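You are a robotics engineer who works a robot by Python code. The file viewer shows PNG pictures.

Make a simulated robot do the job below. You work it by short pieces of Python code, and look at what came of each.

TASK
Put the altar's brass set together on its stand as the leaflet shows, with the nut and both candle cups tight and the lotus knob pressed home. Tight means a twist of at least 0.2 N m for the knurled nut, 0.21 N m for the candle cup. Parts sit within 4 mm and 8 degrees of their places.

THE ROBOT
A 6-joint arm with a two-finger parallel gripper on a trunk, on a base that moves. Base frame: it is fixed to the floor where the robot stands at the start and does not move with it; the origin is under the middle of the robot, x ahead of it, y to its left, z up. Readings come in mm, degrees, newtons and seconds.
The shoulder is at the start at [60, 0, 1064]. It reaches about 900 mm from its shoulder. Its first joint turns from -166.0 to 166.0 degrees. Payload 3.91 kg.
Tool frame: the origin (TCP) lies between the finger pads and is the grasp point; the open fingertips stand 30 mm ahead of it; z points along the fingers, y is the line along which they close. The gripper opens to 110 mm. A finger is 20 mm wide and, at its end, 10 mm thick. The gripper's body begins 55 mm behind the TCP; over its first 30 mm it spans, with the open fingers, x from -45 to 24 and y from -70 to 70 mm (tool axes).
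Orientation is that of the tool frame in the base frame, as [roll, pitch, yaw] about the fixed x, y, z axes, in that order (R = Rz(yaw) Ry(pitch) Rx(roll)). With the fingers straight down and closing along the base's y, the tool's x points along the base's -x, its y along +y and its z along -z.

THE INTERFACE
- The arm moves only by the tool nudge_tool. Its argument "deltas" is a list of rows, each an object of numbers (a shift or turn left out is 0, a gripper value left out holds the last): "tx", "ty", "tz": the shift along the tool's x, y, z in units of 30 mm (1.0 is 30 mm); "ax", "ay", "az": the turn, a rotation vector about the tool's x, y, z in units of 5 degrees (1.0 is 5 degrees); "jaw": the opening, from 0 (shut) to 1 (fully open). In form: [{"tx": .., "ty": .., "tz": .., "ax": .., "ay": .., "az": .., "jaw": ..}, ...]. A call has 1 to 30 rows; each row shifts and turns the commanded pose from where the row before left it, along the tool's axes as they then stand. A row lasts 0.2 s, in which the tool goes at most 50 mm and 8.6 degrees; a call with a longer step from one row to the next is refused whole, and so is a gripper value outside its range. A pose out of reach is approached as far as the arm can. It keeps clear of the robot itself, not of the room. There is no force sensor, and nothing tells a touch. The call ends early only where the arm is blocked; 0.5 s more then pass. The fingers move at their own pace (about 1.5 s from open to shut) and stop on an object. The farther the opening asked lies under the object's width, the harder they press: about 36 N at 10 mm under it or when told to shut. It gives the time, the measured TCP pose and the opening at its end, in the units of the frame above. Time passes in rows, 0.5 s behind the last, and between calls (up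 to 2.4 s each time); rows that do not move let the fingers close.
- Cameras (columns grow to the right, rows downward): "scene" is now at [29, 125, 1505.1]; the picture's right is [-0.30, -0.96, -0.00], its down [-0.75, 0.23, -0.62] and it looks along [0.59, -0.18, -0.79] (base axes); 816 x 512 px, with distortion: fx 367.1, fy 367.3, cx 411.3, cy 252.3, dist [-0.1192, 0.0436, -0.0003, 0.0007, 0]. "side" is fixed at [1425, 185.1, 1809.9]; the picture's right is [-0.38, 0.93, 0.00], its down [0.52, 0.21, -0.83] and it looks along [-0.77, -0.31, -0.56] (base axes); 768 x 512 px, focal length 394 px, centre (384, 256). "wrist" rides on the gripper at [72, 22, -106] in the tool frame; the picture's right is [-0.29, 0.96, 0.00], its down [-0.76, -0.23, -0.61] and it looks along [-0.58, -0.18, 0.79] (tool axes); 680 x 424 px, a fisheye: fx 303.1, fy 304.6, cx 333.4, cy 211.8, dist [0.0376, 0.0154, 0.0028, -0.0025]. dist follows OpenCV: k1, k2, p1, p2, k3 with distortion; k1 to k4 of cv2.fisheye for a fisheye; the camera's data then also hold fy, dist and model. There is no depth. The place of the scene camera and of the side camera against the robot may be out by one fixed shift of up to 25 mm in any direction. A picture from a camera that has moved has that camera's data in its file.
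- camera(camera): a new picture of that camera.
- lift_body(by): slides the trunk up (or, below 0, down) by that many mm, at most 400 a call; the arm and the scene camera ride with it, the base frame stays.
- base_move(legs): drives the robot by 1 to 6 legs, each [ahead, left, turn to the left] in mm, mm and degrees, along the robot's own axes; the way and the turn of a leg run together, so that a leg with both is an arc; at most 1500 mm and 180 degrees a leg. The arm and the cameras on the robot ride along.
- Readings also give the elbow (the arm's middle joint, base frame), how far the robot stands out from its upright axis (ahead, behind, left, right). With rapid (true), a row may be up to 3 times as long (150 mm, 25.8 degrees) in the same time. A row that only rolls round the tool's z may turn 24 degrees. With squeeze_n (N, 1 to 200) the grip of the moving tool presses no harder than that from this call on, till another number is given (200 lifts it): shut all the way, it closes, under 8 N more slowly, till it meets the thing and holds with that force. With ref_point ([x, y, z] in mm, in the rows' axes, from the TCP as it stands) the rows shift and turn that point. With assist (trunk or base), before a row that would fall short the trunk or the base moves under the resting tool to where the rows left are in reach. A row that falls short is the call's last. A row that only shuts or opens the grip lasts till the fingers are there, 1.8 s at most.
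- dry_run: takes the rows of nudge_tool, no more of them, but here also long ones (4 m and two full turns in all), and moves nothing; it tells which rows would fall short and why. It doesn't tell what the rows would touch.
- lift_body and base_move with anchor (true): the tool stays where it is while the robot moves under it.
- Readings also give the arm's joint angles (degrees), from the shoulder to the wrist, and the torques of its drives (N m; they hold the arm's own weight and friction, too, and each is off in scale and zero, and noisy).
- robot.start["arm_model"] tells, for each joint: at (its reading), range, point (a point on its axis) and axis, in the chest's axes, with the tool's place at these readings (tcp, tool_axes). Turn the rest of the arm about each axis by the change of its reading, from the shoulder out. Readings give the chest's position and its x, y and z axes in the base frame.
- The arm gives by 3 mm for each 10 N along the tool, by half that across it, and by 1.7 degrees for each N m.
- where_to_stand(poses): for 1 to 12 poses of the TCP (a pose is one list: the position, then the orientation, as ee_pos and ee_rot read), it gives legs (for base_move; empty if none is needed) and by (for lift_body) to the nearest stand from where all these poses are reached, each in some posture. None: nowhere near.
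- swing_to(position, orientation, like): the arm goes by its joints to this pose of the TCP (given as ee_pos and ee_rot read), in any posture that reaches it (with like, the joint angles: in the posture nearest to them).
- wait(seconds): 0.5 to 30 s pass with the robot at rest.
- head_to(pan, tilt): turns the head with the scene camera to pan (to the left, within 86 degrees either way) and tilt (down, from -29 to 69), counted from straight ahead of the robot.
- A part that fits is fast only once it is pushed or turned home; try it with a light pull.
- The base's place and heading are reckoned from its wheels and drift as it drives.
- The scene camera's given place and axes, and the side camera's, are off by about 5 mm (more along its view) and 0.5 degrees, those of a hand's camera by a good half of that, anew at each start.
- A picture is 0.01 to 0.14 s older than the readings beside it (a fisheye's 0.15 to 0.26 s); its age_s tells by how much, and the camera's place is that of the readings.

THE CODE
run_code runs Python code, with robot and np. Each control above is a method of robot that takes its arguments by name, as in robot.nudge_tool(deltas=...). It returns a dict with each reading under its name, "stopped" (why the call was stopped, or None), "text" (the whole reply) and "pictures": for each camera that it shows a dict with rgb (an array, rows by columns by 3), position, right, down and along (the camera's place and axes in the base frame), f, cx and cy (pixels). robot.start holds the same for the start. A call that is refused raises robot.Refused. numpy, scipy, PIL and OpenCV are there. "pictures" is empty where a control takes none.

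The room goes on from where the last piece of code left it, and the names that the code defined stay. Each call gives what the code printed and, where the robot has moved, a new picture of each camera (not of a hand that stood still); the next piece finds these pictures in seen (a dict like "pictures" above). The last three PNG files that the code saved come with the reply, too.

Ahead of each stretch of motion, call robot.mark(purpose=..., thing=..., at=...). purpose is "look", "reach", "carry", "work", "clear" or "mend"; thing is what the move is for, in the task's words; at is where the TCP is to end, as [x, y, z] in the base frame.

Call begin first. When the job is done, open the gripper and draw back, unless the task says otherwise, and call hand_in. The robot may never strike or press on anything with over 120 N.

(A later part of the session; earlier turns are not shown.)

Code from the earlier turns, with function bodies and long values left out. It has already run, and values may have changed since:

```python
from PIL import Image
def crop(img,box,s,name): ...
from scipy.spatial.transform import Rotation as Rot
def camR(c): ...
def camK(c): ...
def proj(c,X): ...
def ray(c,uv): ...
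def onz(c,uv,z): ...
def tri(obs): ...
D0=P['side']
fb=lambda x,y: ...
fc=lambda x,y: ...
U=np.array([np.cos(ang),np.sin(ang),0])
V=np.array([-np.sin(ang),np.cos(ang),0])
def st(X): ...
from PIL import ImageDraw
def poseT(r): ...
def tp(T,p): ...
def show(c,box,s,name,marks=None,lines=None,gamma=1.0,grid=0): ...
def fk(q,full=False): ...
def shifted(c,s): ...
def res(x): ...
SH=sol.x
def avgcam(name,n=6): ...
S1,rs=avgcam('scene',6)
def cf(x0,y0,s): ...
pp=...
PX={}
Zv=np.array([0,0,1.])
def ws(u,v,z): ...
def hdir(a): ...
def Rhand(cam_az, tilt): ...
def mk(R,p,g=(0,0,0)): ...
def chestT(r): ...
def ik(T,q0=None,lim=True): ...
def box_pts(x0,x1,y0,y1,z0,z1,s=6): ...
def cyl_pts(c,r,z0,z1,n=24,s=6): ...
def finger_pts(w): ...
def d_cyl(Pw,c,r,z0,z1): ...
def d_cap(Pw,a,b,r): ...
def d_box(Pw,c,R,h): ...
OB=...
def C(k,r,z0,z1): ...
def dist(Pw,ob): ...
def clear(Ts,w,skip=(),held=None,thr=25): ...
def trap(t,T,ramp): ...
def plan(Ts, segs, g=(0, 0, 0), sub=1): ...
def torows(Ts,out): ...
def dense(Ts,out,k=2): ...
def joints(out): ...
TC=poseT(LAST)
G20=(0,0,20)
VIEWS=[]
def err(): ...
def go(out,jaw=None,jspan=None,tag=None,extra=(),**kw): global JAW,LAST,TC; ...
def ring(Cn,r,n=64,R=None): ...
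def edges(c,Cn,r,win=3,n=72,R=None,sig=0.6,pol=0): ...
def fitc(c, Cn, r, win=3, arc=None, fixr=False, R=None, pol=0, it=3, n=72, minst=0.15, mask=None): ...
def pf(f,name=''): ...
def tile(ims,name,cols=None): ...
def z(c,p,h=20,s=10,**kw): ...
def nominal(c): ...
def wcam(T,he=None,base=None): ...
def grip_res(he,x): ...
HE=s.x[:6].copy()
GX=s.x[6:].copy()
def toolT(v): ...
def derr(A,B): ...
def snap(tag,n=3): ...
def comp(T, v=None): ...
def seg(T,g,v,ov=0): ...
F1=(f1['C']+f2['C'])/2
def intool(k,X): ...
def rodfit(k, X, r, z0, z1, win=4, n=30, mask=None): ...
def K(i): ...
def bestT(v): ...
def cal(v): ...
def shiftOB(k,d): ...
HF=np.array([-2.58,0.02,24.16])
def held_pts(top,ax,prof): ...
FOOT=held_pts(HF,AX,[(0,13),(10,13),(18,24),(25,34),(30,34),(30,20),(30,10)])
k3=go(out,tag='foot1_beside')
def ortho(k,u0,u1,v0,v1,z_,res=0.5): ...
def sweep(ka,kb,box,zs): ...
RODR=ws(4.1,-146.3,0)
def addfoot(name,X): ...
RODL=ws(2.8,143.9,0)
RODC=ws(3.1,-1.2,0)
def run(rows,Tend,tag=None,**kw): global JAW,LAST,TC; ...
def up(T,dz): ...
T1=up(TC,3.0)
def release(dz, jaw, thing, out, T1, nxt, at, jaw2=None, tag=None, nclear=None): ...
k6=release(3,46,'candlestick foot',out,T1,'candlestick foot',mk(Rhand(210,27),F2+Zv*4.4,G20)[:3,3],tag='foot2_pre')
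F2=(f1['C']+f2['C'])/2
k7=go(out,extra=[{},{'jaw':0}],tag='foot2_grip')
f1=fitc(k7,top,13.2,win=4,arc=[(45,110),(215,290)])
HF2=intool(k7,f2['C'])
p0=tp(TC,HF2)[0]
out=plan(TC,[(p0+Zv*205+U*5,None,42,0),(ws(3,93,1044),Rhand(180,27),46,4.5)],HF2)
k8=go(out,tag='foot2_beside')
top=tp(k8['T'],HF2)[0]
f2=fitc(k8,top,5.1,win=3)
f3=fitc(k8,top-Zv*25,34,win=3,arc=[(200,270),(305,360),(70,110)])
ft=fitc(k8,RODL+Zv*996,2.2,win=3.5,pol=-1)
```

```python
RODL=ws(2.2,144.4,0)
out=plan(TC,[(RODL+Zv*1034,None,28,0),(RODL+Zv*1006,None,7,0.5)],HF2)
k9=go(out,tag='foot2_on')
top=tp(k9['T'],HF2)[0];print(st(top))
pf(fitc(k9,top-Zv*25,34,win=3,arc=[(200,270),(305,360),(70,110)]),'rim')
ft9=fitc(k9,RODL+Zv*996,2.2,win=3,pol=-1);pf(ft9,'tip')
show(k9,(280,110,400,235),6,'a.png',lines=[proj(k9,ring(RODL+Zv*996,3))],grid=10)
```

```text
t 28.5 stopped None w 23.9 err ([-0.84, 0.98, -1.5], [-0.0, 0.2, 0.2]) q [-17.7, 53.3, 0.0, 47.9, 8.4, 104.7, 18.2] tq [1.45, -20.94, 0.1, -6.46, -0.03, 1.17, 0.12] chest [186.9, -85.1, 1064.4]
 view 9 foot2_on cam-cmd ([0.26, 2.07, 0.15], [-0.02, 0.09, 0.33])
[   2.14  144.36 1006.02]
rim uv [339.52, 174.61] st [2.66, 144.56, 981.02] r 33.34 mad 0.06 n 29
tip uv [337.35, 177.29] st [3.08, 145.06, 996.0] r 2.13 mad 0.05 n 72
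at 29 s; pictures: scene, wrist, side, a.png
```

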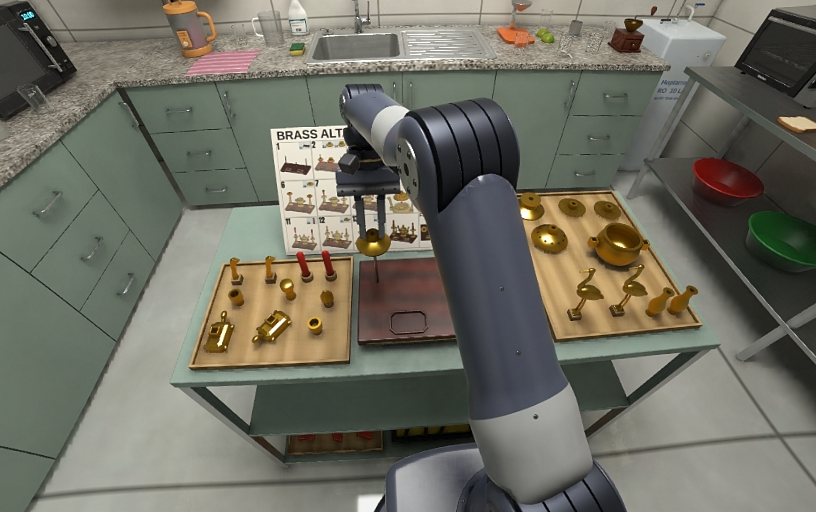

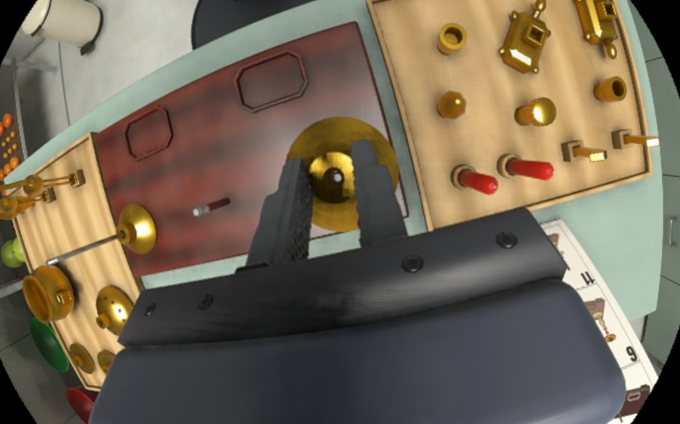

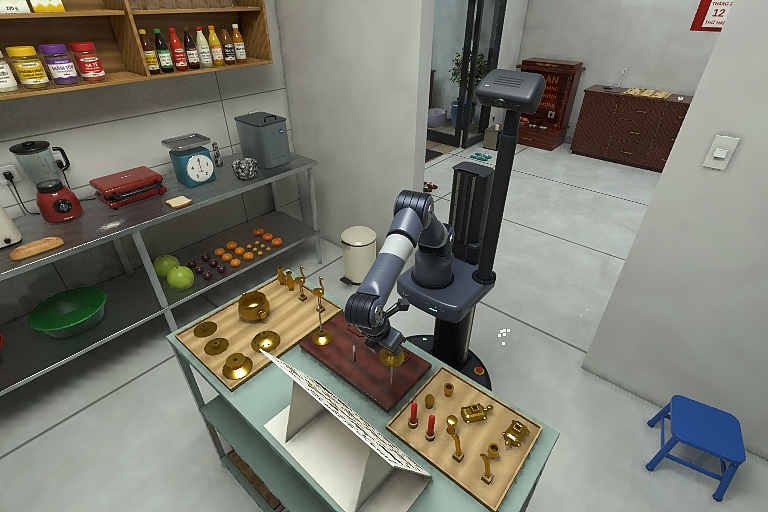

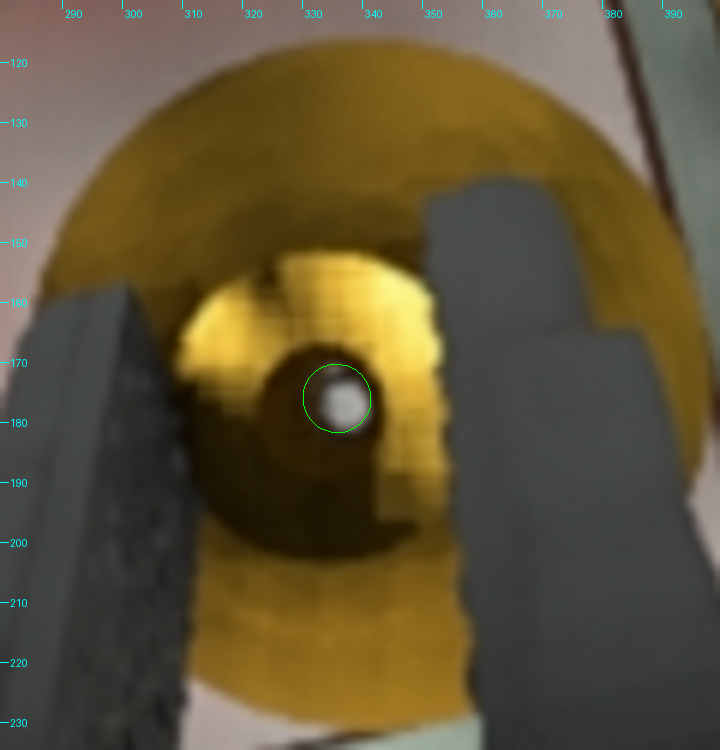

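```python
RODL=ws(2.8,144.8,0)
out=plan(TC,[(RODL+Zv*892,None,28,0),(RODL+Zv*883.5,None,6,1.5)],HF2)
k10=go(out,tag='foot2_down')
top=tp(k10['T'],HF2)[0];print(st(top))
pf(fitc(k10,top-Zv*25,34,win=3,arc=[(200,270),(305,360),(70,110)]),'rim')
addfoot('footL',RODL);OB['rodL']=[('cyl',RODL,3,850,997)]
show(k3,(520,170,680,380),6,'a.png');
im=Image.fromarray(K(4)['rgb']).crop((540,170,680,380)).rotate(180).resize((840,1260),Image.BICUBIC); im.save('a.png')
im=Image.fromarray(K(5)['rgb']).crop((560,240,680,400)).rotate(180).resize((840,1120),Image.BICUBIC); im.save('b.png')
```

```text
t 30.3 stopped None w 23.9 err ([-1.59, 1.69, -0.7], [-0.18, 0.4, 0.19]) q [-17.8, 62.2, 0.0, 53.2, 8.0, 90.9, 16.3] tq [0.58, -20.28, 0.0, -5.63, 0.31, 0.54, 0.1] chest [186.6, -85.3, 1064.5]
 view 10 foot2_down cam-cmd ([-1.73, 2.17, 1.28], [-0.2, 0.24, 0.28])
[  2.67 144.69 883.54]
rim uv [339.39, 174.81] st [3.21, 144.71, 858.54] r 33.42 mad 0.06 n 33
at 30 s; pictures: scene, wrist, side, a.png, b.png
```

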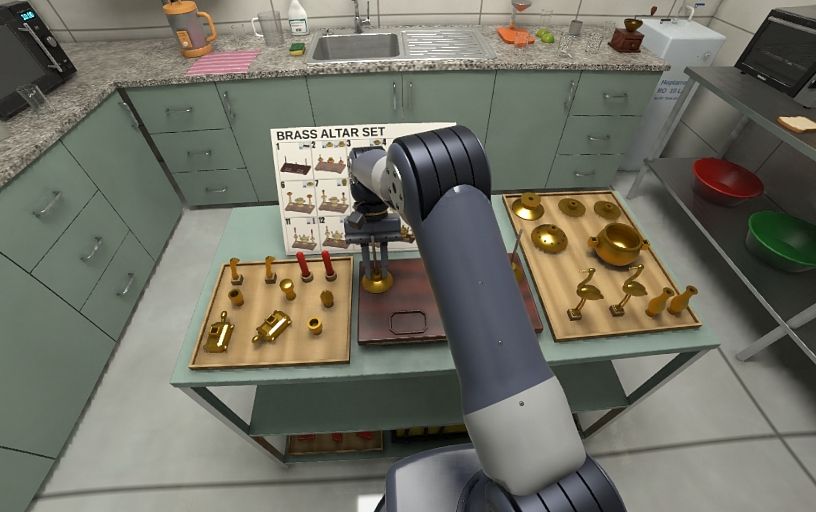

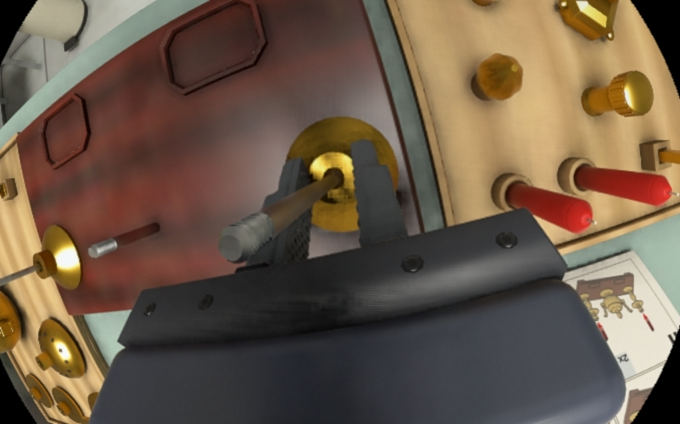

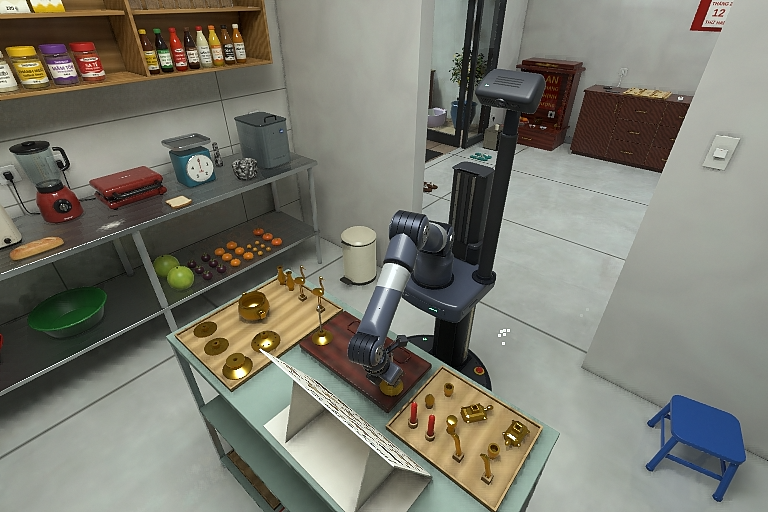

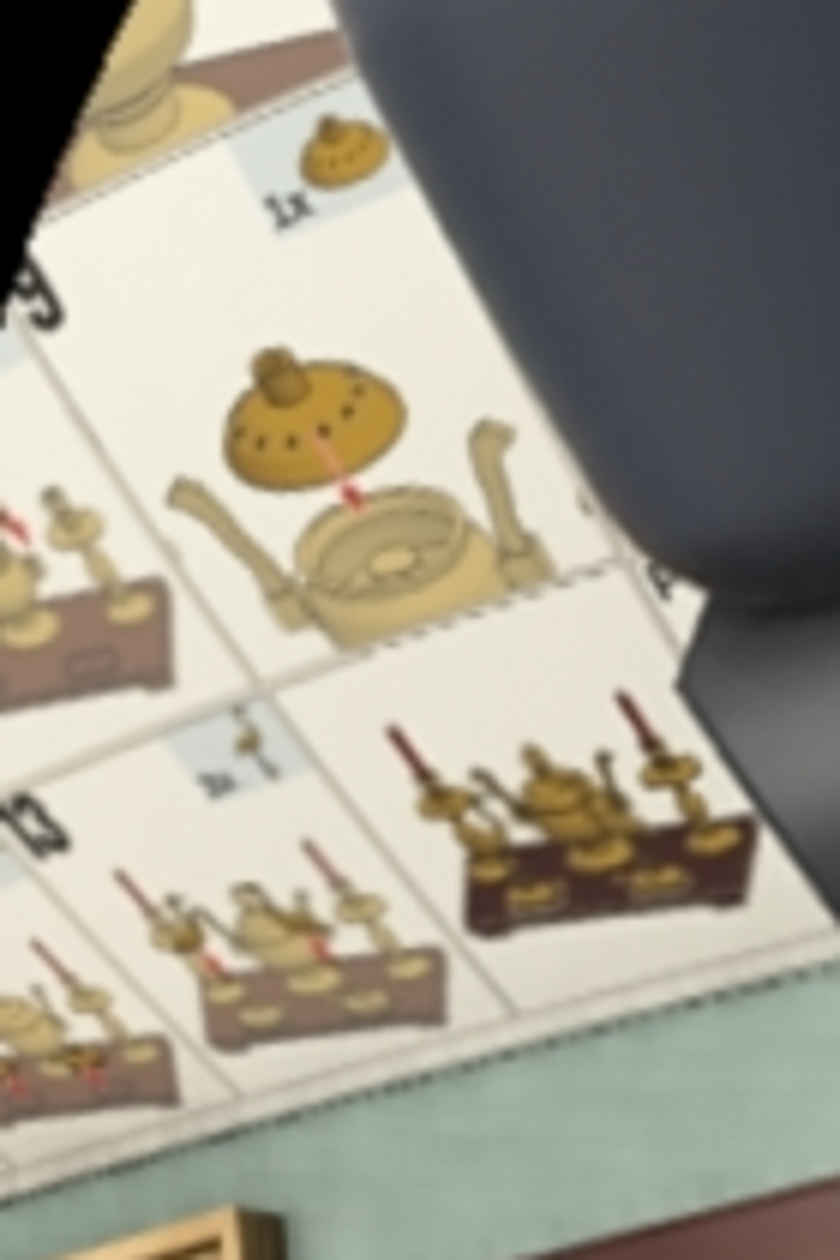

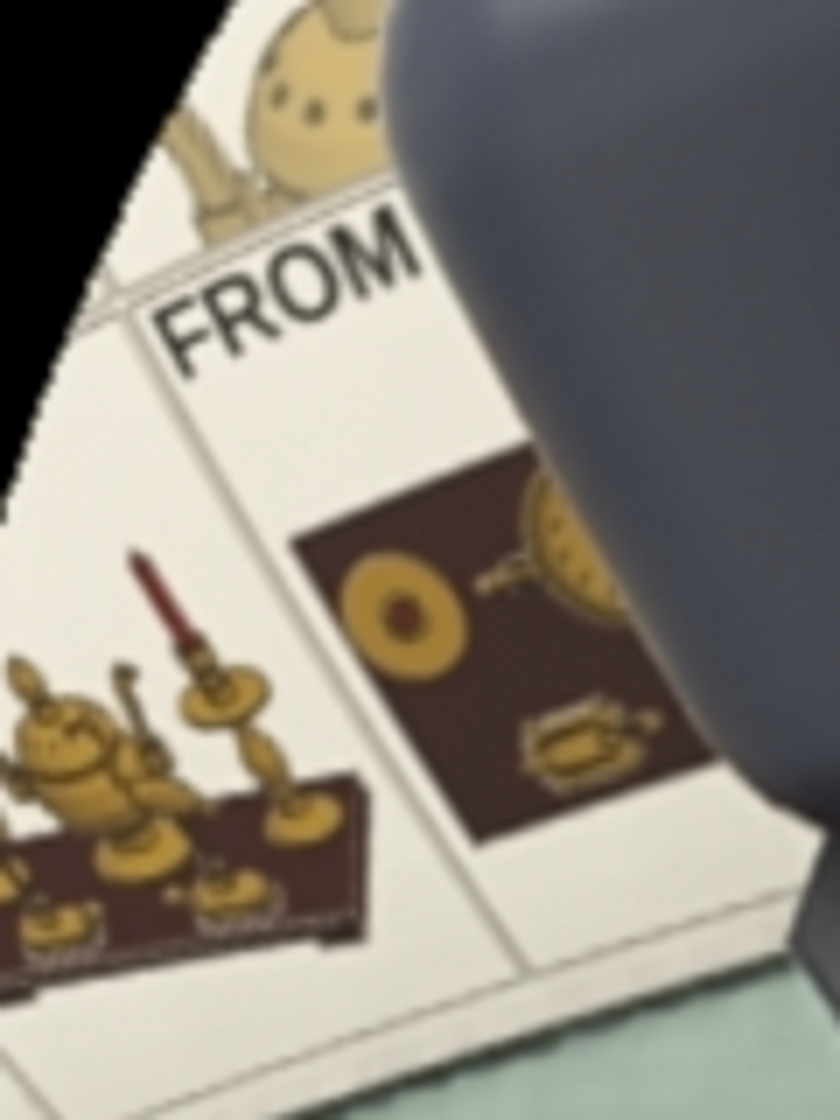

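```python
PED=ws(240,-271,870)
T1=up(TC,1.0); p1=tp(T1,G20)[0]
for az in(295,305): print(ik(mk(Rhand(az,27),PED,G20),lim=False),ik(mk(Rhand(az,27),PED+Zv*90,G20),lim=False),clear(mk(Rhand(az,27),PED,G20),75))
out=plan(T1,[(p1+U*48+Zv*80,None,35,0),(ws(80,-130,1010),Rhand(255,27),46,2.0),(PED+Zv*75,Rhand(305,27),40,3)],G20)
print(len(out),clear(dense(T1,out),np.r_[[46]*6,np.linspace(46,75,2*len(out)-6)],thr=45),joints(out))
for k in (K(8),K(9)): print(proj(k,PED))
```

```text
(array([  12.08,   79.21,    0.  ,   21.35,  -23.69,   64.48, -119.22]), 0.0) (array([  12.09,   73.75,    0.  ,   16.95,  -22.21,   73.56, -123.35]), 0.0) {('fing', 'ped'): (11.2, 0)}
(array([  13.11,   75.76,    0.  ,   28.55,  -21.28,   56.87, -128.98]), 0.0) (array([  13.12,   69.75,    0.  ,   24.97,  -19.45,   65.85, -132.79]), 0.0) {('fing', 'ped'): (11.2, 0)}
24 {('fing', 'stand'): (24.2, 0), ('fing', 'rodL'): (20.0, 3), ('fing', 'footL'): (8.9, 0), ('body', 'rodL'): (9.6, 0), ('body', 'candle2'): (41.1, 0), ('cam', 'rodL'): (37.6, 0), ('fing', 'rodR'): (43.7, 30)} ('qmin', array([ -17.64,   51.17,    0.  ,   26.04,  -27.83,   64.1 , -132.11]), 'qmax', array([ 13.11,  70.52,   0.  ,  53.25,   8.11, 108.87,  16.92]), 'end', array([  13.11,   70.52,    0.  ,   26.04,  -19.73,   64.13, -132.11]), 'step', array([2.27, 3.4 , 0.  , 5.76, 3.87, 4.91, 9.35]))
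[[174.32 369.16]]
[[139.9  382.11]]
at 30 s; pictures: none, as the robot has not moved
```

```python
out=plan(T1,[(p1+U*48+Zv*80,None,35,0),(ws(80,-130,1010),Rhand(255,27),46,2.3),(PED+Zv*70,Rhand(305,27),40,2.5)],G20)
print(len(out),clear(dense(T1,out),np.r_[[46]*6,np.linspace(46,75,2*len(out)-6)],thr=45))
print(robot.dry_run(deltas=torows(T1,out))['text'])
k11=release(1,46,'candlestick foot',out,T1,'burner pedestal',mk(Rhand(305,27),PED,G20)[:3,3],jaw2=74,tag='ped_pre',nclear=6)
show(k11,None,2,'a.png',marks=proj(k11,PED),grid=50)
```

```text
21 {('fing', 'stand'): (24.9, 0), ('fing', 'rodL'): (20.0, 3), ('fing', 'footL'): (9.5, 0), ('body', 'rodL'): (10.0, 0), ('body', 'candle2'): (41.8, 0), ('cam', 'rodL'): (38.2, 0), ('fing', 'rodR'): (40.9, 26)}
every row is in reach
t 31.2 stopped None w 45.9 err ([-2.37, -0.14, -1.3], [-0.27, -0.0, 0.24]) q [-17.9, 62.0, 0.0, 53.5, 7.9, 90.3, 16.3] tq [0.61, -22.4, -0.03, -6.02, 0.33, 0.44, 0.12] chest [186.6, -85.3, 1064.4]
t 36.5 stopped None w 73.6 err ([-2.11, 0.49, -1.92], [-0.2, 0.29, 0.02]) q [13.0, 70.5, 0.0, 27.1, -20.3, 63.4, -131.6] tq [0.51, -25.73, 0.02, -8.02, -0.25, -0.45, 0.15] chest [187.0, -86.3, 1063.7]
 view 11 ped_pre cam-cmd ([-0.79, 2.28, -1.93], [-0.08, 0.28, -0.02])
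at 36 s; pictures: scene, wrist, side, a.png
```

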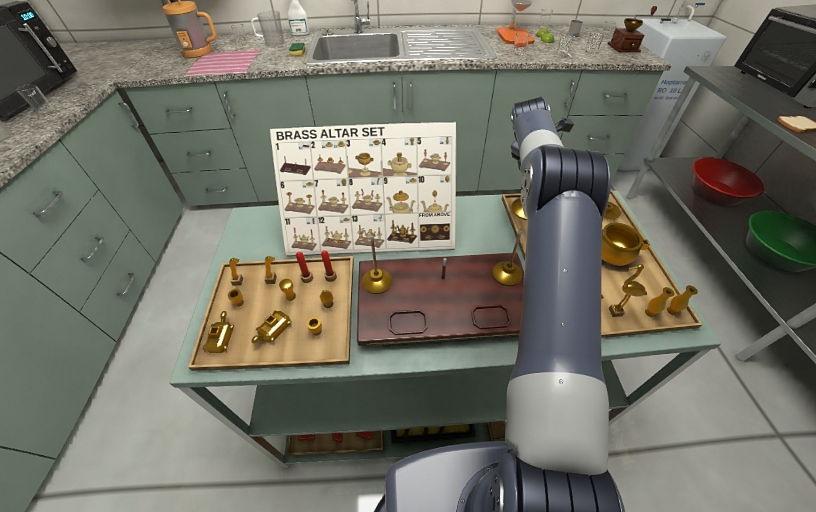

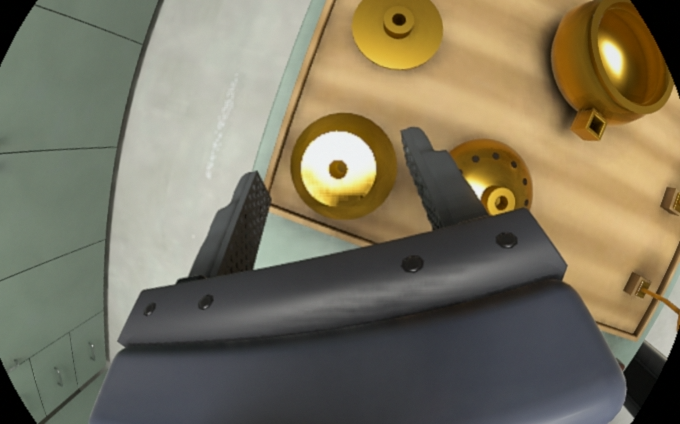

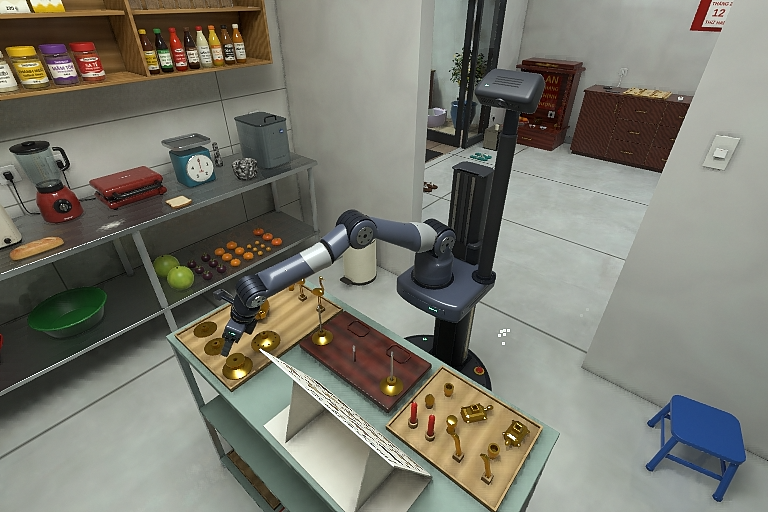

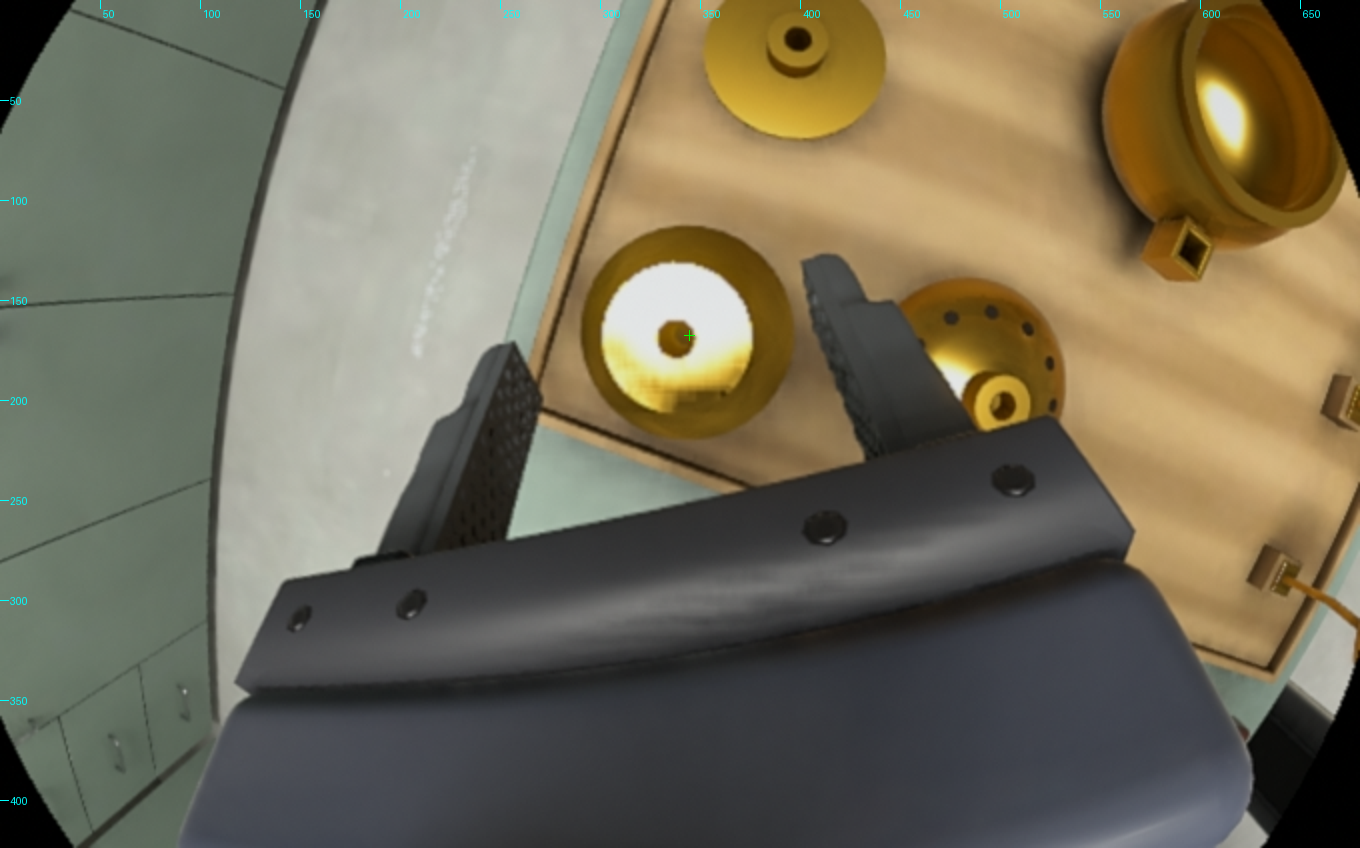

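```python
LM={};OBS={}   # landmark -> position ; (landmark, view) -> uv
def addobs(n,i,uv,s=0.4): OBS[(n,i)]=(np.array(uv,float),s)
FIX={'S':shifted(S1,SH),'D':shifted(D0,SH)}
FIX0={k:dict(v) for k,v in FIX.items()}
def K(i): return FIX[i] if isinstance(i,str) else cal(VIEWS[i])
def cam_p(c,x):
    d=dict(c); R=Rot.from_rotvec(np.radians(x[3:])).as_matrix()@camR(c).T; d['position']=c['position']+x[:3]; d['right'],d['down'],d['along']=R.T; return d
def prior(v):
    T=v['Tcmd'].copy(); T[:3,:3]=Rot.from_matrix([v['T'][:3,:3],v['Tee'][:3,:3]]).mean().as_matrix()
    m=(v['T'][:3,3]+v['Tee'][:3,3])/2-OFF; d=m-T[:3,3]
    if np.linalg.norm(d)>3.2 or v.get('contact'): T[:3,3]=m; return T,0.9
    T[:3,3]+=0.45*d; return T,0.55
OFF=U*-0.7+V*0.9+Zv*-0.9
def bestT(v): return v['Tba'] if 'Tba' in v else prior(v)[0]
def BA(views=None,he=True,verbose=True):
    global HE,GX
    names=sorted({n for n,i in OBS if sum(1 for m,j in OBS if m==n)>=2})
    vs=sorted({i for n,i in OBS if not isinstance(i,str) and n in names}); pri=[prior(VIEWS[i]) for i in vs]
    nv,nl=len(vs),len(names); li={n:j for j,n in enumerate(names)}
    by={}
    for (n,i),(uv,s) in OBS.items():
        if n in li: by.setdefault(i,[]).append((li[n],uv,s))
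    by={i:(np.array([a for a,_,_ in L]),np.array([b for _,b,_ in L]),np.array([c for _,_,c in L])) for i,L in by.items()}
    def pose(j,x):
        T=pri[j][0].copy();T[:3,:3]=Rot.from_rotvec(np.radians(x[3:])).as_matrix()@T[:3,:3];T[:3,3]+=x[:3];return T
    o1=27;o2=o1+6*nv
    def f(x):
        he_=x[:6]; X=x[o2:].reshape(-1,3); r=[np.array(grip_res(he_,x[6:15])),he_[:3]/3,he_[3:]/.3]
        for q,i in enumerate('SD'):
            xx=x[15+6*q:21+6*q]; r+=[xx[:3]/15,xx[3:]/.8]
            a,b,s=by[i]; r.append(((proj(cam_p(FIX0[i],xx),X[a])-b)/s[:,None]).ravel())
        for j,i in enumerate(vs):
            xx=x[o1+6*j:o1+6*j+6]; r+=[xx[:3]/pri[j][1],xx[3:]/.07]
            a,b,s=by[i]; r.append(((proj(wcam(pose(j,xx),he_,VIEWS[i]),X[a])-b)/s[:,None]).ravel())
        return np.concatenate(r)
    from scipy.sparse import lil_matrix
    x0=np.r_[HE,GX,np.zeros(12+6*nv),np.concatenate([LM[n] for n in names])]; m=len(f(x0)); Sp=lil_matrix((m,len(x0)),dtype=int); row=len(grip_res(HE,GX))+6; Sp[:row,:15]=1
    for q,i in enumerate(list('SD')+vs):
        c0=15+6*q; a=by[i][0]; Sp[row:row+6+2*len(a),c0:c0+6]=1
        if q>=2: Sp[row+6:row+6+2*len(a),:6]=1
        for t,l in enumerate(a): Sp[row+6+2*t:row+8+2*t,o2+3*l:o2+3*l+3]=1
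        row+=6+2*len(a)
    from scipy.optimize._numdiff import approx_derivative,group_columns
    grp=group_columns(Sp); x=x0
    for it in range(12):
        r=f(x); J=approx_derivative(f,x,method='2-point',abs_step=1e-4,sparsity=(Sp,grp)).toarray(); w=1/np.sqrt(1+(r/2)**2) if it>1 else np.ones(m)
        H=(J*w[:,None]).T@(J*w[:,None])+1e-6*np.eye(len(x)); dx=-np.linalg.solve(H,(J*w[:,None]).T@(r*w)); x=x+dx
        if it>3 and np.abs(dx).max()<.01: break
    sd=np.sqrt(np.diag(np.linalg.inv(H)))
    HE=x[:6].copy();GX=x[6:15].copy()
    for q,i in enumerate('SD'): FIX[i]=cam_p(FIX0[i],x[15+6*q:21+6*q])
    for j,i in enumerate(vs): VIEWS[i]['Tba']=pose(j,x[o1+6*j:o1+6*j+6])
    for n in names: LM[n]=x[o2+3*li[n]:o2+3*li[n]+3].copy(); SD[n]=sd[o2+3*li[n]:o2+3*li[n]+3]
    bad=[(n,i,(proj(K(i),LM[n])[0]-uv).round(1).tolist()) for (n,i),(uv,s) in OBS.items() if n in li and np.linalg.norm(proj(K(i),LM[n])[0]-uv)>3*s]
    print('rms',np.sqrt(np.mean(f(x)**2)).round(2),'HE',HE,'sd',sd[:6],'bad',bad)
    if verbose:
        for n in names: print(' ',n,st(LM[n]),SD[n])
        for i in vs: print(' view',i,VIEWS[i]['tag'],derr(VIEWS[i]['Tba'],VIEWS[i]['Tcmd']))
SD={}
for k,(a,b) in pp.items():
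    if k in('bowl','cr1body','cr2body','h1tip','h2tip','h1base','h2base','nut','candle1','candle2','rodRtop'): continue
    addobs(k,'S',a,.4);addobs(k,'D',b,.5); LM[k]=PX[k]+U*8+V*(-5 if st(PX[k])[1]<0 else -1)+Zv*-4
LM['rodRtip']=RODR+Zv*996;LM['rodLtip']=RODL+Zv*996;LM['rodCtip']=RODC+Zv*915;LM['rodCbase']=RODC+Zv*854;LM['rodLbase']=RODL+Zv*854
LM['foot1']=F1.copy();LM['foot2']=F2.copy();LM['stem1']=ws(-109.3,-509,908);LM['stem2']=ws(-109.8,-454.2,908)
def vis(k,X,m=12):
    uv=proj(k,X)[0]; t=intool(k,X)
    if not(m<uv[0]<680-m and m<uv[1]<424-m) or np.hypot(uv[0]-333,uv[1]-212)>345: return False
    if 112<uv[0]<625 and uv[1]>290-(uv[0]-141)*0.218-6 and not(uv[0]>560 and uv[1]<275): return False
    return True
def sheet(items,name,h=16,s=5,cols=8):
    ims=[]
    for n,i,ln in items:
        k=K(i); uv=OBS[(n,i)][0] if (n,i) in OBS else proj(k,LM[n])[0]
        im=z(k,uv,h,s,grid=0,marks=None if ln is not None else uv,lines=None if ln is None else [ln]); ImageDraw.Draw(im).text((2,2),f'{n} {i} {int(round(uv[0]))},{int(round(uv[1]))}',fill=(255,255,255)); ims.append(im)
    tile(ims,name,cols)
RAD={'foot1':5.1,'foot2':5.1,'stem1':5.1,'stem2':5.1,'ped':6.2,'drip1':5.1,'lid':5,'cupA':7,'cupB':7,'rodRtip':2.2,'rodLtip':2.2,'rodCtip':3}
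use={'foot1':[0,1],'foot2':[0,1,2,3,4,5,6],'stem1':[0,1,6,7],'stem2':[0,1,2,6,7],'ped':[11],'drip1':[11],'lid':[11],'cupA':[8,9],'cupB':[8,9],'rodRtip':[3,4],'rodLtip':[8,9],'rodCtip':[3,4,5,8,9,10]}
items=[]
for n,L in use.items():
    for i in L:
        k=K(i); X=LM[n]
        if n=='ped': X=onz(k,(338,169),X[2])
        if n=='drip1': X=onz(k,(398.5,19),X[2])
        if n=='lid': X=onz(k,(501,202),X[2])
        try:
            f=fitc(k,X,RAD[n],win=3,pol=(-1 if 'tip' in n else 1)); addobs(n,i,f['uv'],.35 if f['mad']<.12 else .6); items.append((n,i,f['line']))
        except Exception as e: print(n,i,e)
sheet(items,'a.png')
```

```text
at 36 s; pictures: a.png
```

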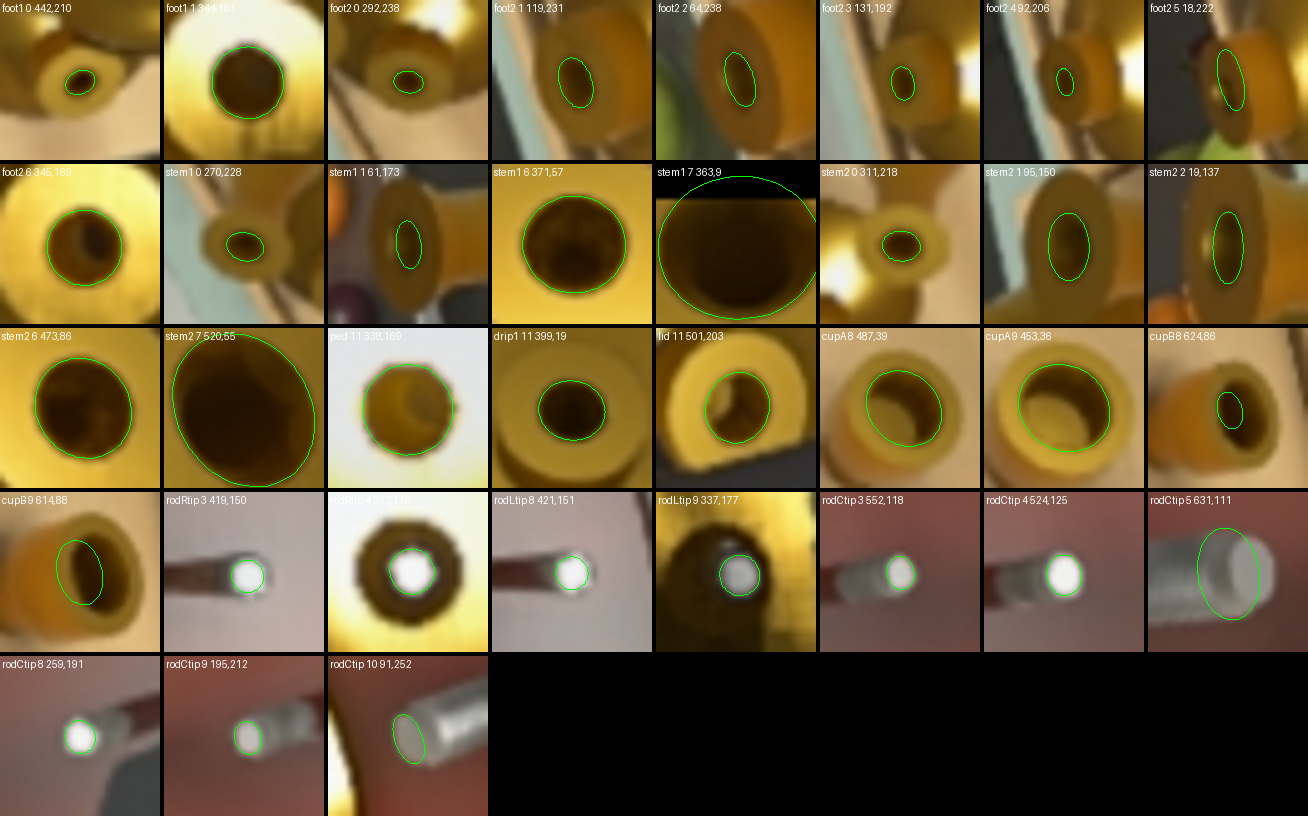

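```python
del OBS[('foot2',5)]; del OBS[('stem1',7)]
items=[]
def refit(n,i,uv,r,pol,win=2,s=.4,arc=None):
    k=K(i); f=fitc(k,onz(k,uv,LM[n][2]),r,win=win,pol=pol,arc=arc); addobs(n,i,f['uv'],s); items.append((n,i,f['line'])); return f
refit('cupB',8,(626.8,86.5),7,1,1.5,.6);refit('cupB',9,(617.3,87.3),7,1,1.5,.6);refit('rodCtip',5,(635.8,110.5),3,0,1.2)
refit('rodRtip',5,(222,237),2.2,0,4,1.0);refit('rodLtip',10,(231,248),2.2,0,4,1.0)
for i,uv in{3:(521.5,123),0:(597.5,185.5),1:(662,148)}.items(): addobs('rodCbase',i,uv,.6)
for i,uv in{3:(616,103.8),0:(654,169.3),8:(402.3,151)}.items(): addobs('rodLbase',i,uv,.6)
for i,uv in{1:(534,183.2),2:(587.5,182.5),3:(400.7,150.8)}.items(): addobs('rodRbase',i,uv,.6)
addobs('rodCtip',0,(620.3,207.5),.6)
sheet(items,'a.png',20,6)
VIEWS[5]['contact']=True
BA()
```

```text
rms 0.38 HE [-1.48  0.97  0.43  0.05 -0.03  0.2 ] sd [0.46 0.29 0.79 0.08 0.12 0.06] bad []
  cr1head [-101.82 -254.32  987.73] [1.28 1.6  1.88]
  cr2head [-100.95 -353.64  987.04] [1.2  1.76 1.9 ]
  cupA [-98.49 272.3  863.28] [0.75 1.09 2.3 ]
  cupB [-18.14 456.36 861.98] [0.89 1.87 2.41]
  drip1 [ 240.8  -394.94  849.72] [0.64 1.23 2.46]
  drip2 [ 224.8  -495.35  849.23] [1.33 1.93 2.49]
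  foot1 [ -31.95 -286.8   858.  ] [0.48 0.46 1.37]
  foot2 [ -44.54 -510.85  858.04] [0.46 0.47 1.08]
  knob [-32.36 253.39 876.01] [1.26 1.32 2.4 ]
  lid [ 125.02 -289.78  874.53] [0.72 0.6  1.54]
  ped [ 243.85 -268.39  869.42] [0.7  0.66 2.08]
  rodCbase [  2.88  -1.1  854.55] [0.85 1.16 1.63]
  rodCtip [  3.18  -0.45 917.32] [0.4  0.44 0.94]
  rodLbase [  2.44 145.53 854.76] [0.71 0.83 1.57]
  rodLtip [  2.94 145.35 995.47] [0.41 0.4  1.21]
  rodRbase [   3.53 -146.69  854.45] [0.55 0.54 1.3 ]
  rodRtip [   3.84 -146.81  995.43] [0.39 0.38 1.53]
  sockL [  74.68 -374.46  879.28] [1.12 1.64 2.05]
  sockR [  57.57 -504.85  878.72] [1.15 2.07 2.22]
  stem1 [-108.77 -509.15  907.5 ] [0.49 0.41 1.05]
  stem2 [-109.22 -454.28  908.02] [0.42 0.36 0.91]
  t1 [-85.63 362.93 861.83] [1.3  1.57 2.69]
  t1head [-123.59  390.98  849.79] [1.32 1.66 2.86]
  t2 [-107.12  475.64  862.62] [1.35 1.99 2.92]
  t2head [-60.28 472.85 849.27] [1.34 1.95 2.86]
 view 0 start ([0.49, 0.39, 0.16], [-0.02, 0.01, 0.01])
 view 1 foot1_pre ([0.79, -0.28, -0.8], [-0.05, -0.12, -0.08])
 view 2 foot1_grip ([0.38, 0.14, 0.08], [-0.02, 0.03, 0.23])
 view 3 foot1_beside ([0.24, -0.4, -0.29], [-0.09, 0.08, 0.1])
 view 4 foot1_on ([-0.29, 0.01, 0.56], [-0.15, 0.01, 0.07])
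 view 5 foot1_down ([-0.6, 0.29, 3.8], [-0.1, 0.17, 0.19])
 view 6 foot2_pre ([0.39, -0.79, 0.14], [-0.16, 0.05, 0.01])
 view 7 foot2_grip ([-0.73, -0.7, -0.22], [-0.16, 0.08, -0.07])
 view 8 foot2_beside ([0.96, 0.61, -0.14], [-0.21, 0.3, 0.27])
 view 9 foot2_on ([-0.06, 0.38, 0.1], [0.02, 0.15, 0.27])
 view 10 foot2_down ([-0.69, 0.26, 0.97], [-0.21, 0.32, 0.22])
 view 11 ped_pre ([-0.47, 0.07, -0.35], [-0.15, 0.29, -0.0])
at 36 s; pictures: a.png
```

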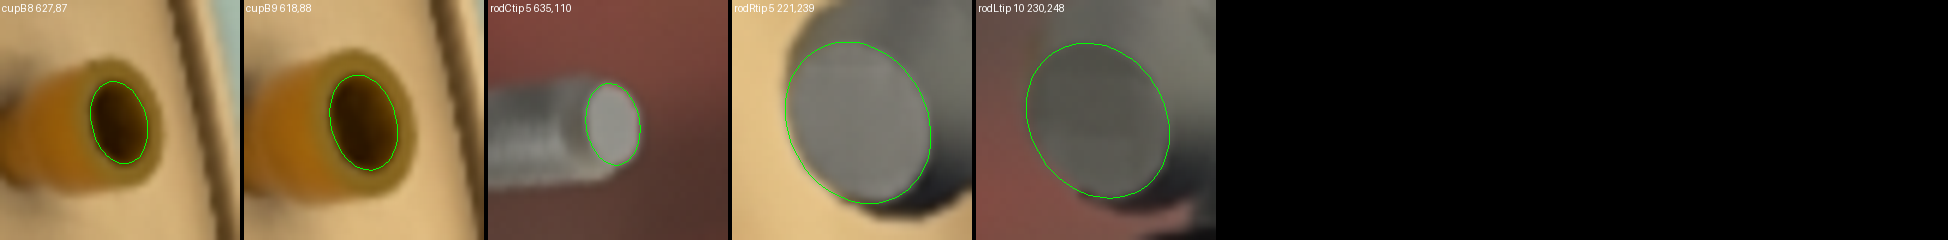

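```python
k11=K(11);PED=LM['ped']
f1=fitc(k11,PED,27,win=3);pf(f1);f2=fitc(k11,PED,6.3,win=2);pf(f2);f3=fitc(k11,PED-Zv*37,44,win=4);pf(f3)
def prof_lines(k,X,prof): return [proj(k,ring(X-Zv*h,r)) for h,r in prof]
pr=[(0,f1['r']),(7,f1['r']),(37,f3['r']),(41,f3['r'])]
tile([z(K(i),proj(K(i),PED-Zv*20)[0],22,14,lines=prof_lines(K(i),PED,pr),grid=0) for i in 'SD'],'a.png')
tile([z(K(i),proj(K(i),PED-Zv*20)[0],22,14,grid=0) for i in 'SD'],'b.png')
```

```text
uv [337.42, 168.85] st [243.89, -268.54, 869.42] r 27.17 mad 0.08 n 68
 uv [337.57, 169.02] st [243.75, -268.46, 869.42] r 6.40 mad 0.13 n 72
 uv [342.24, 166.52] st [244.08, -268.29, 832.42] r 44.71 mad 0.08 n 72
at 36 s; pictures: a.png, b.png
```

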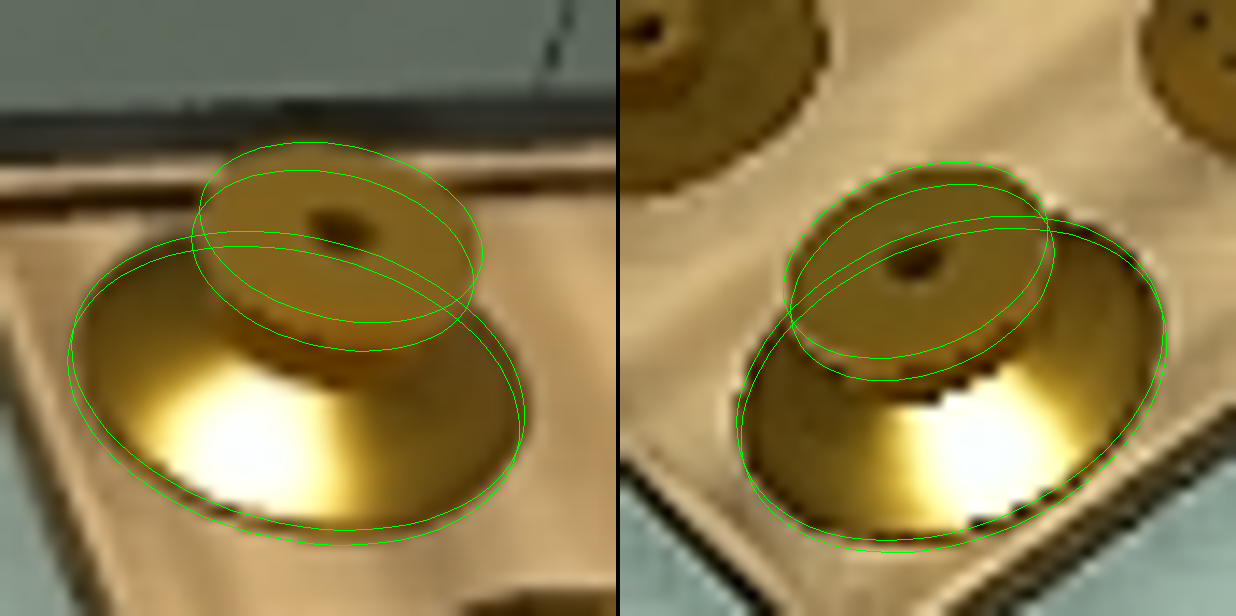

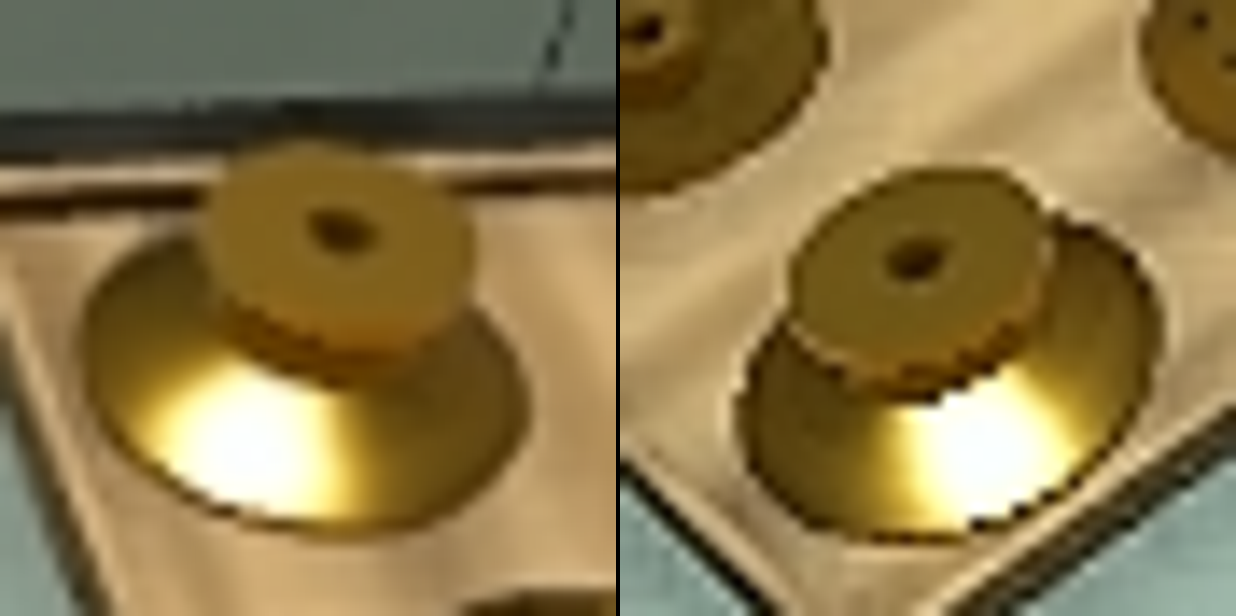

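```python
HP=np.array([1.5,0,17.]); PED=(f1['C']+f2['C'])/2
OB['ped']=[('cyl',PED,45,828,836),('cyl',PED,34,828,843),('cyl',PED,27.2,828,869.5)]
out=plan(TC,[(PED,Rhand(305,27),25,0)],HP)
print(len(out),clear(dense(TC,out),74),joints(out))
k12=go(out,extra=[{},{'jaw':0}],tag='ped_grip')
top=tp(k12['T'],HP)[0]
f1=fitc(k12,top,27.2,win=4,arc=[(45,110),(215,290)]);pf(f1);f2=fitc(k12,top,6.4,win=4);pf(f2);f3=fitc(k12,top-Zv*37,44.7,win=4,arc=[(200,270),(305,360),(70,110)]);pf(f3,'rim')
print('in tool',intool(k12,f2['C']),intool(k12,f1['C']),st(top))
show(k12,(240,80,440,260),5,'a.png',lines=[f1['line'],f2['line'],f3['line']])
```

```text
6 {('fing', 'ped'): (8.9, 7)} ('qmin', array([  12.78,   70.79,    0.  ,   26.89,  -21.36,   57.32, -131.59]), 'qmax', array([  13.04,   76.57,    0.  ,   27.6 ,  -20.  ,   63.08, -128.76]), 'end', array([  12.78,   76.57,    0.  ,   27.37,  -21.36,   57.32, -128.76]), 'step', array([0.08, 1.75, 0.  , 0.36, 0.4 , 1.78, 0.85]))
t 39.3 stopped None w 53.2 err ([-2.41, 1.68, 0.11], [-0.37, 0.18, 0.12]) q [12.6, 76.3, 0.0, 28.2, -22.0, 57.0, -128.3] tq [0.42, -24.66, -0.08, -7.27, -0.08, -0.1, 0.15] chest [187.1, -86.3, 1063.8]
 view 12 ped_grip cam-cmd ([-0.68, 3.51, -0.75], [-0.24, 0.15, 0.16])
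 uv [329.3, 173.38] st [244.16, -268.95, 869.71] r 27.53 mad 0.05 n 17
 uv [329.15, 172.08] st [244.43, -269.5, 869.71] r 6.59 mad 0.06 n 72
rim uv [337.33, 168.38] st [244.82, -269.15, 832.71] r 44.96 mad 0.06 n 31
in tool [ 3.25  0.15 17.9 ] [ 2.71  0.05 17.62] [ 243.42 -267.8   869.71]
at 39 s; pictures: scene, wrist, side, a.png
```

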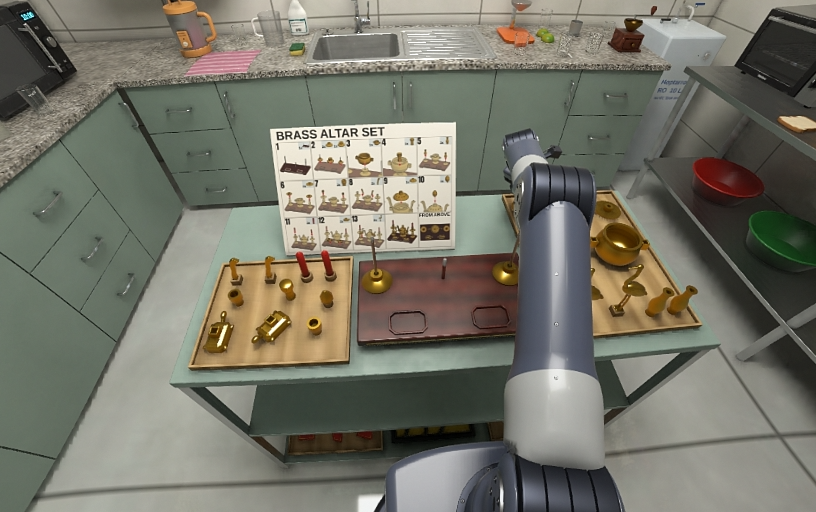

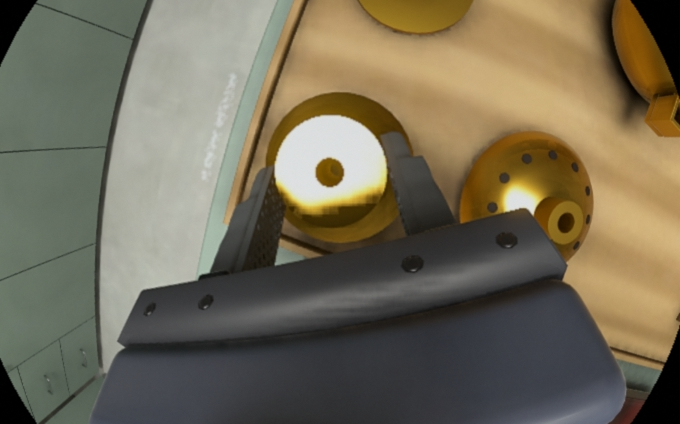

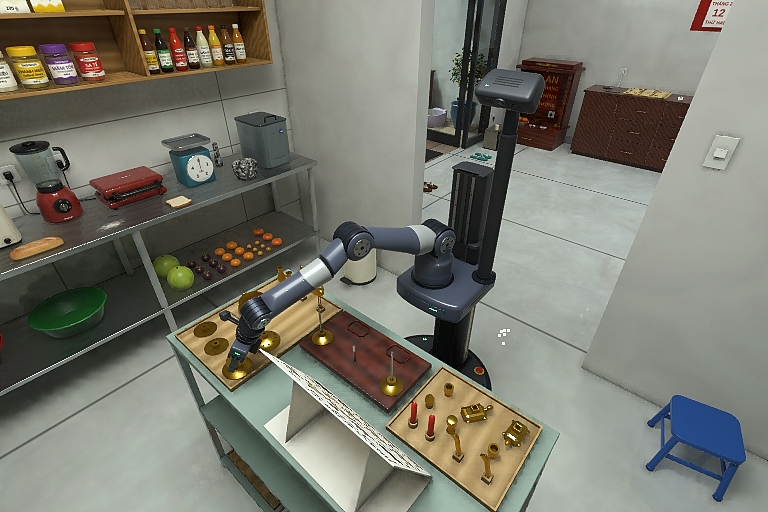

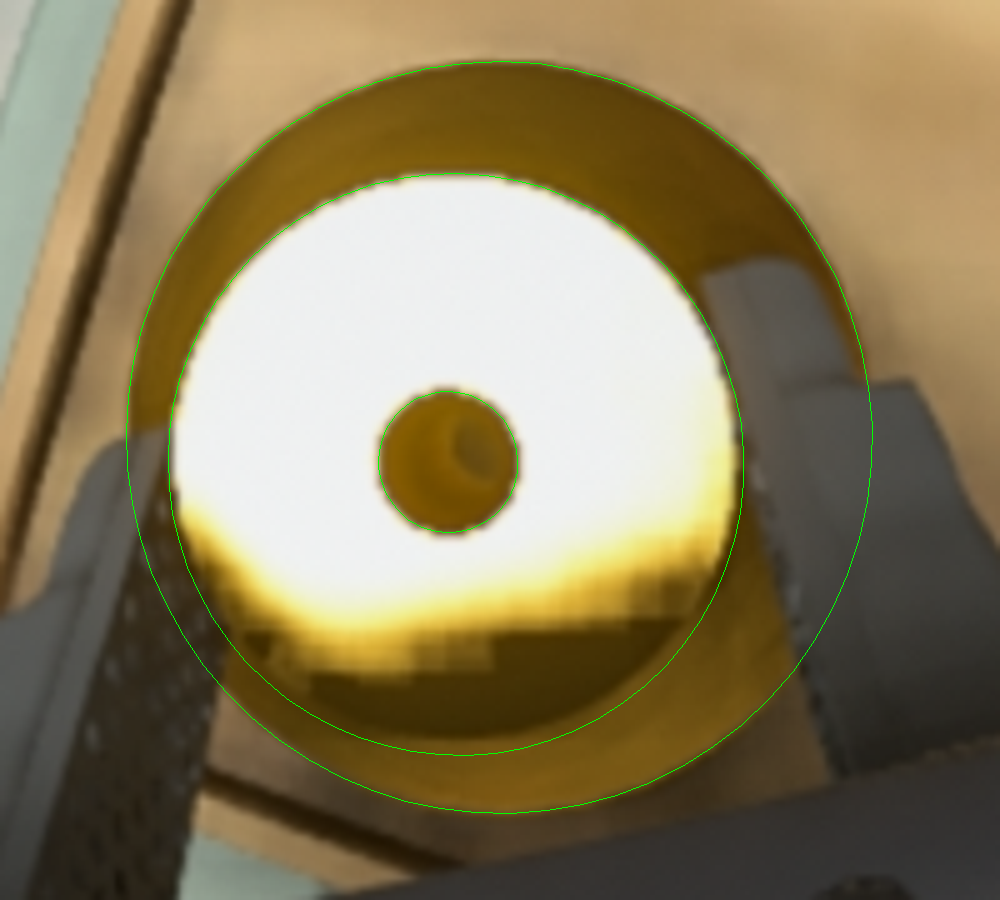

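```python
addobs('lid',12,fitc(k12,LM['lid'],5,win=3,pol=1)['uv'],.4)
HP=np.array([3.25,0.12,17.9]); RODC=LM['rodCtip']*[1,1,0]
AXp=Rhand(305,27).T@Zv; PEDP=held_pts(HP,AXp,[(0,27),(20,25),(30,36),(36,45),(41,45),(41,30),(41,15)])
del OB['ped']
p0=tp(TC,HP)[0]
out=plan(TC,[(p0+Zv*85-U*25,None,35,0),(ws(105,-130,975),Rhand(290,27),42,2.8),(ws(66,-5,968),Rhand(270,27),40,2.5)],HP)
print(len(out),clear(dense(TC,out),54,held=PEDP,thr=45),joints(out))
print(clear(mk(Rhand(270,27),RODC+Zv*895,HP),74,thr=45))
```

```text
13 {('fing', 'table'): (28.7, 0), ('fing', 'lid'): (42.3, 0), ('held', 'table'): (4.4, 0), ('held', 'drip1'): (43.1, 1), ('held', 'lid'): (27.2, 3), ('held', 'leaf'): (37.0, 18), ('held', 'rodC'): (17.4, 25), ('fing', 'rodC'): (40.7, 25)} ('qmin', array([ -14.48,   46.27,    0.  ,   28.27,  -29.88,   57.35, -129.09]), 'qmax', array([ 12.92,  75.62,   0.  ,  68.13, -21.19,  75.57, -66.22]), 'end', array([-14.48,  48.55,   0.  ,  64.91, -26.94,  75.57, -66.22]), 'step', array([4.07, 5.25, 0.  , 7.81, 2.29, 4.41, 8.43]))
{('fing', 'stand'): (24.2, 0), ('fing', 'rodC'): (32.8, 0), ('body', 'rodL'): (35.2, 0)}
at 39 s; pictures: none, as the robot has not moved
```

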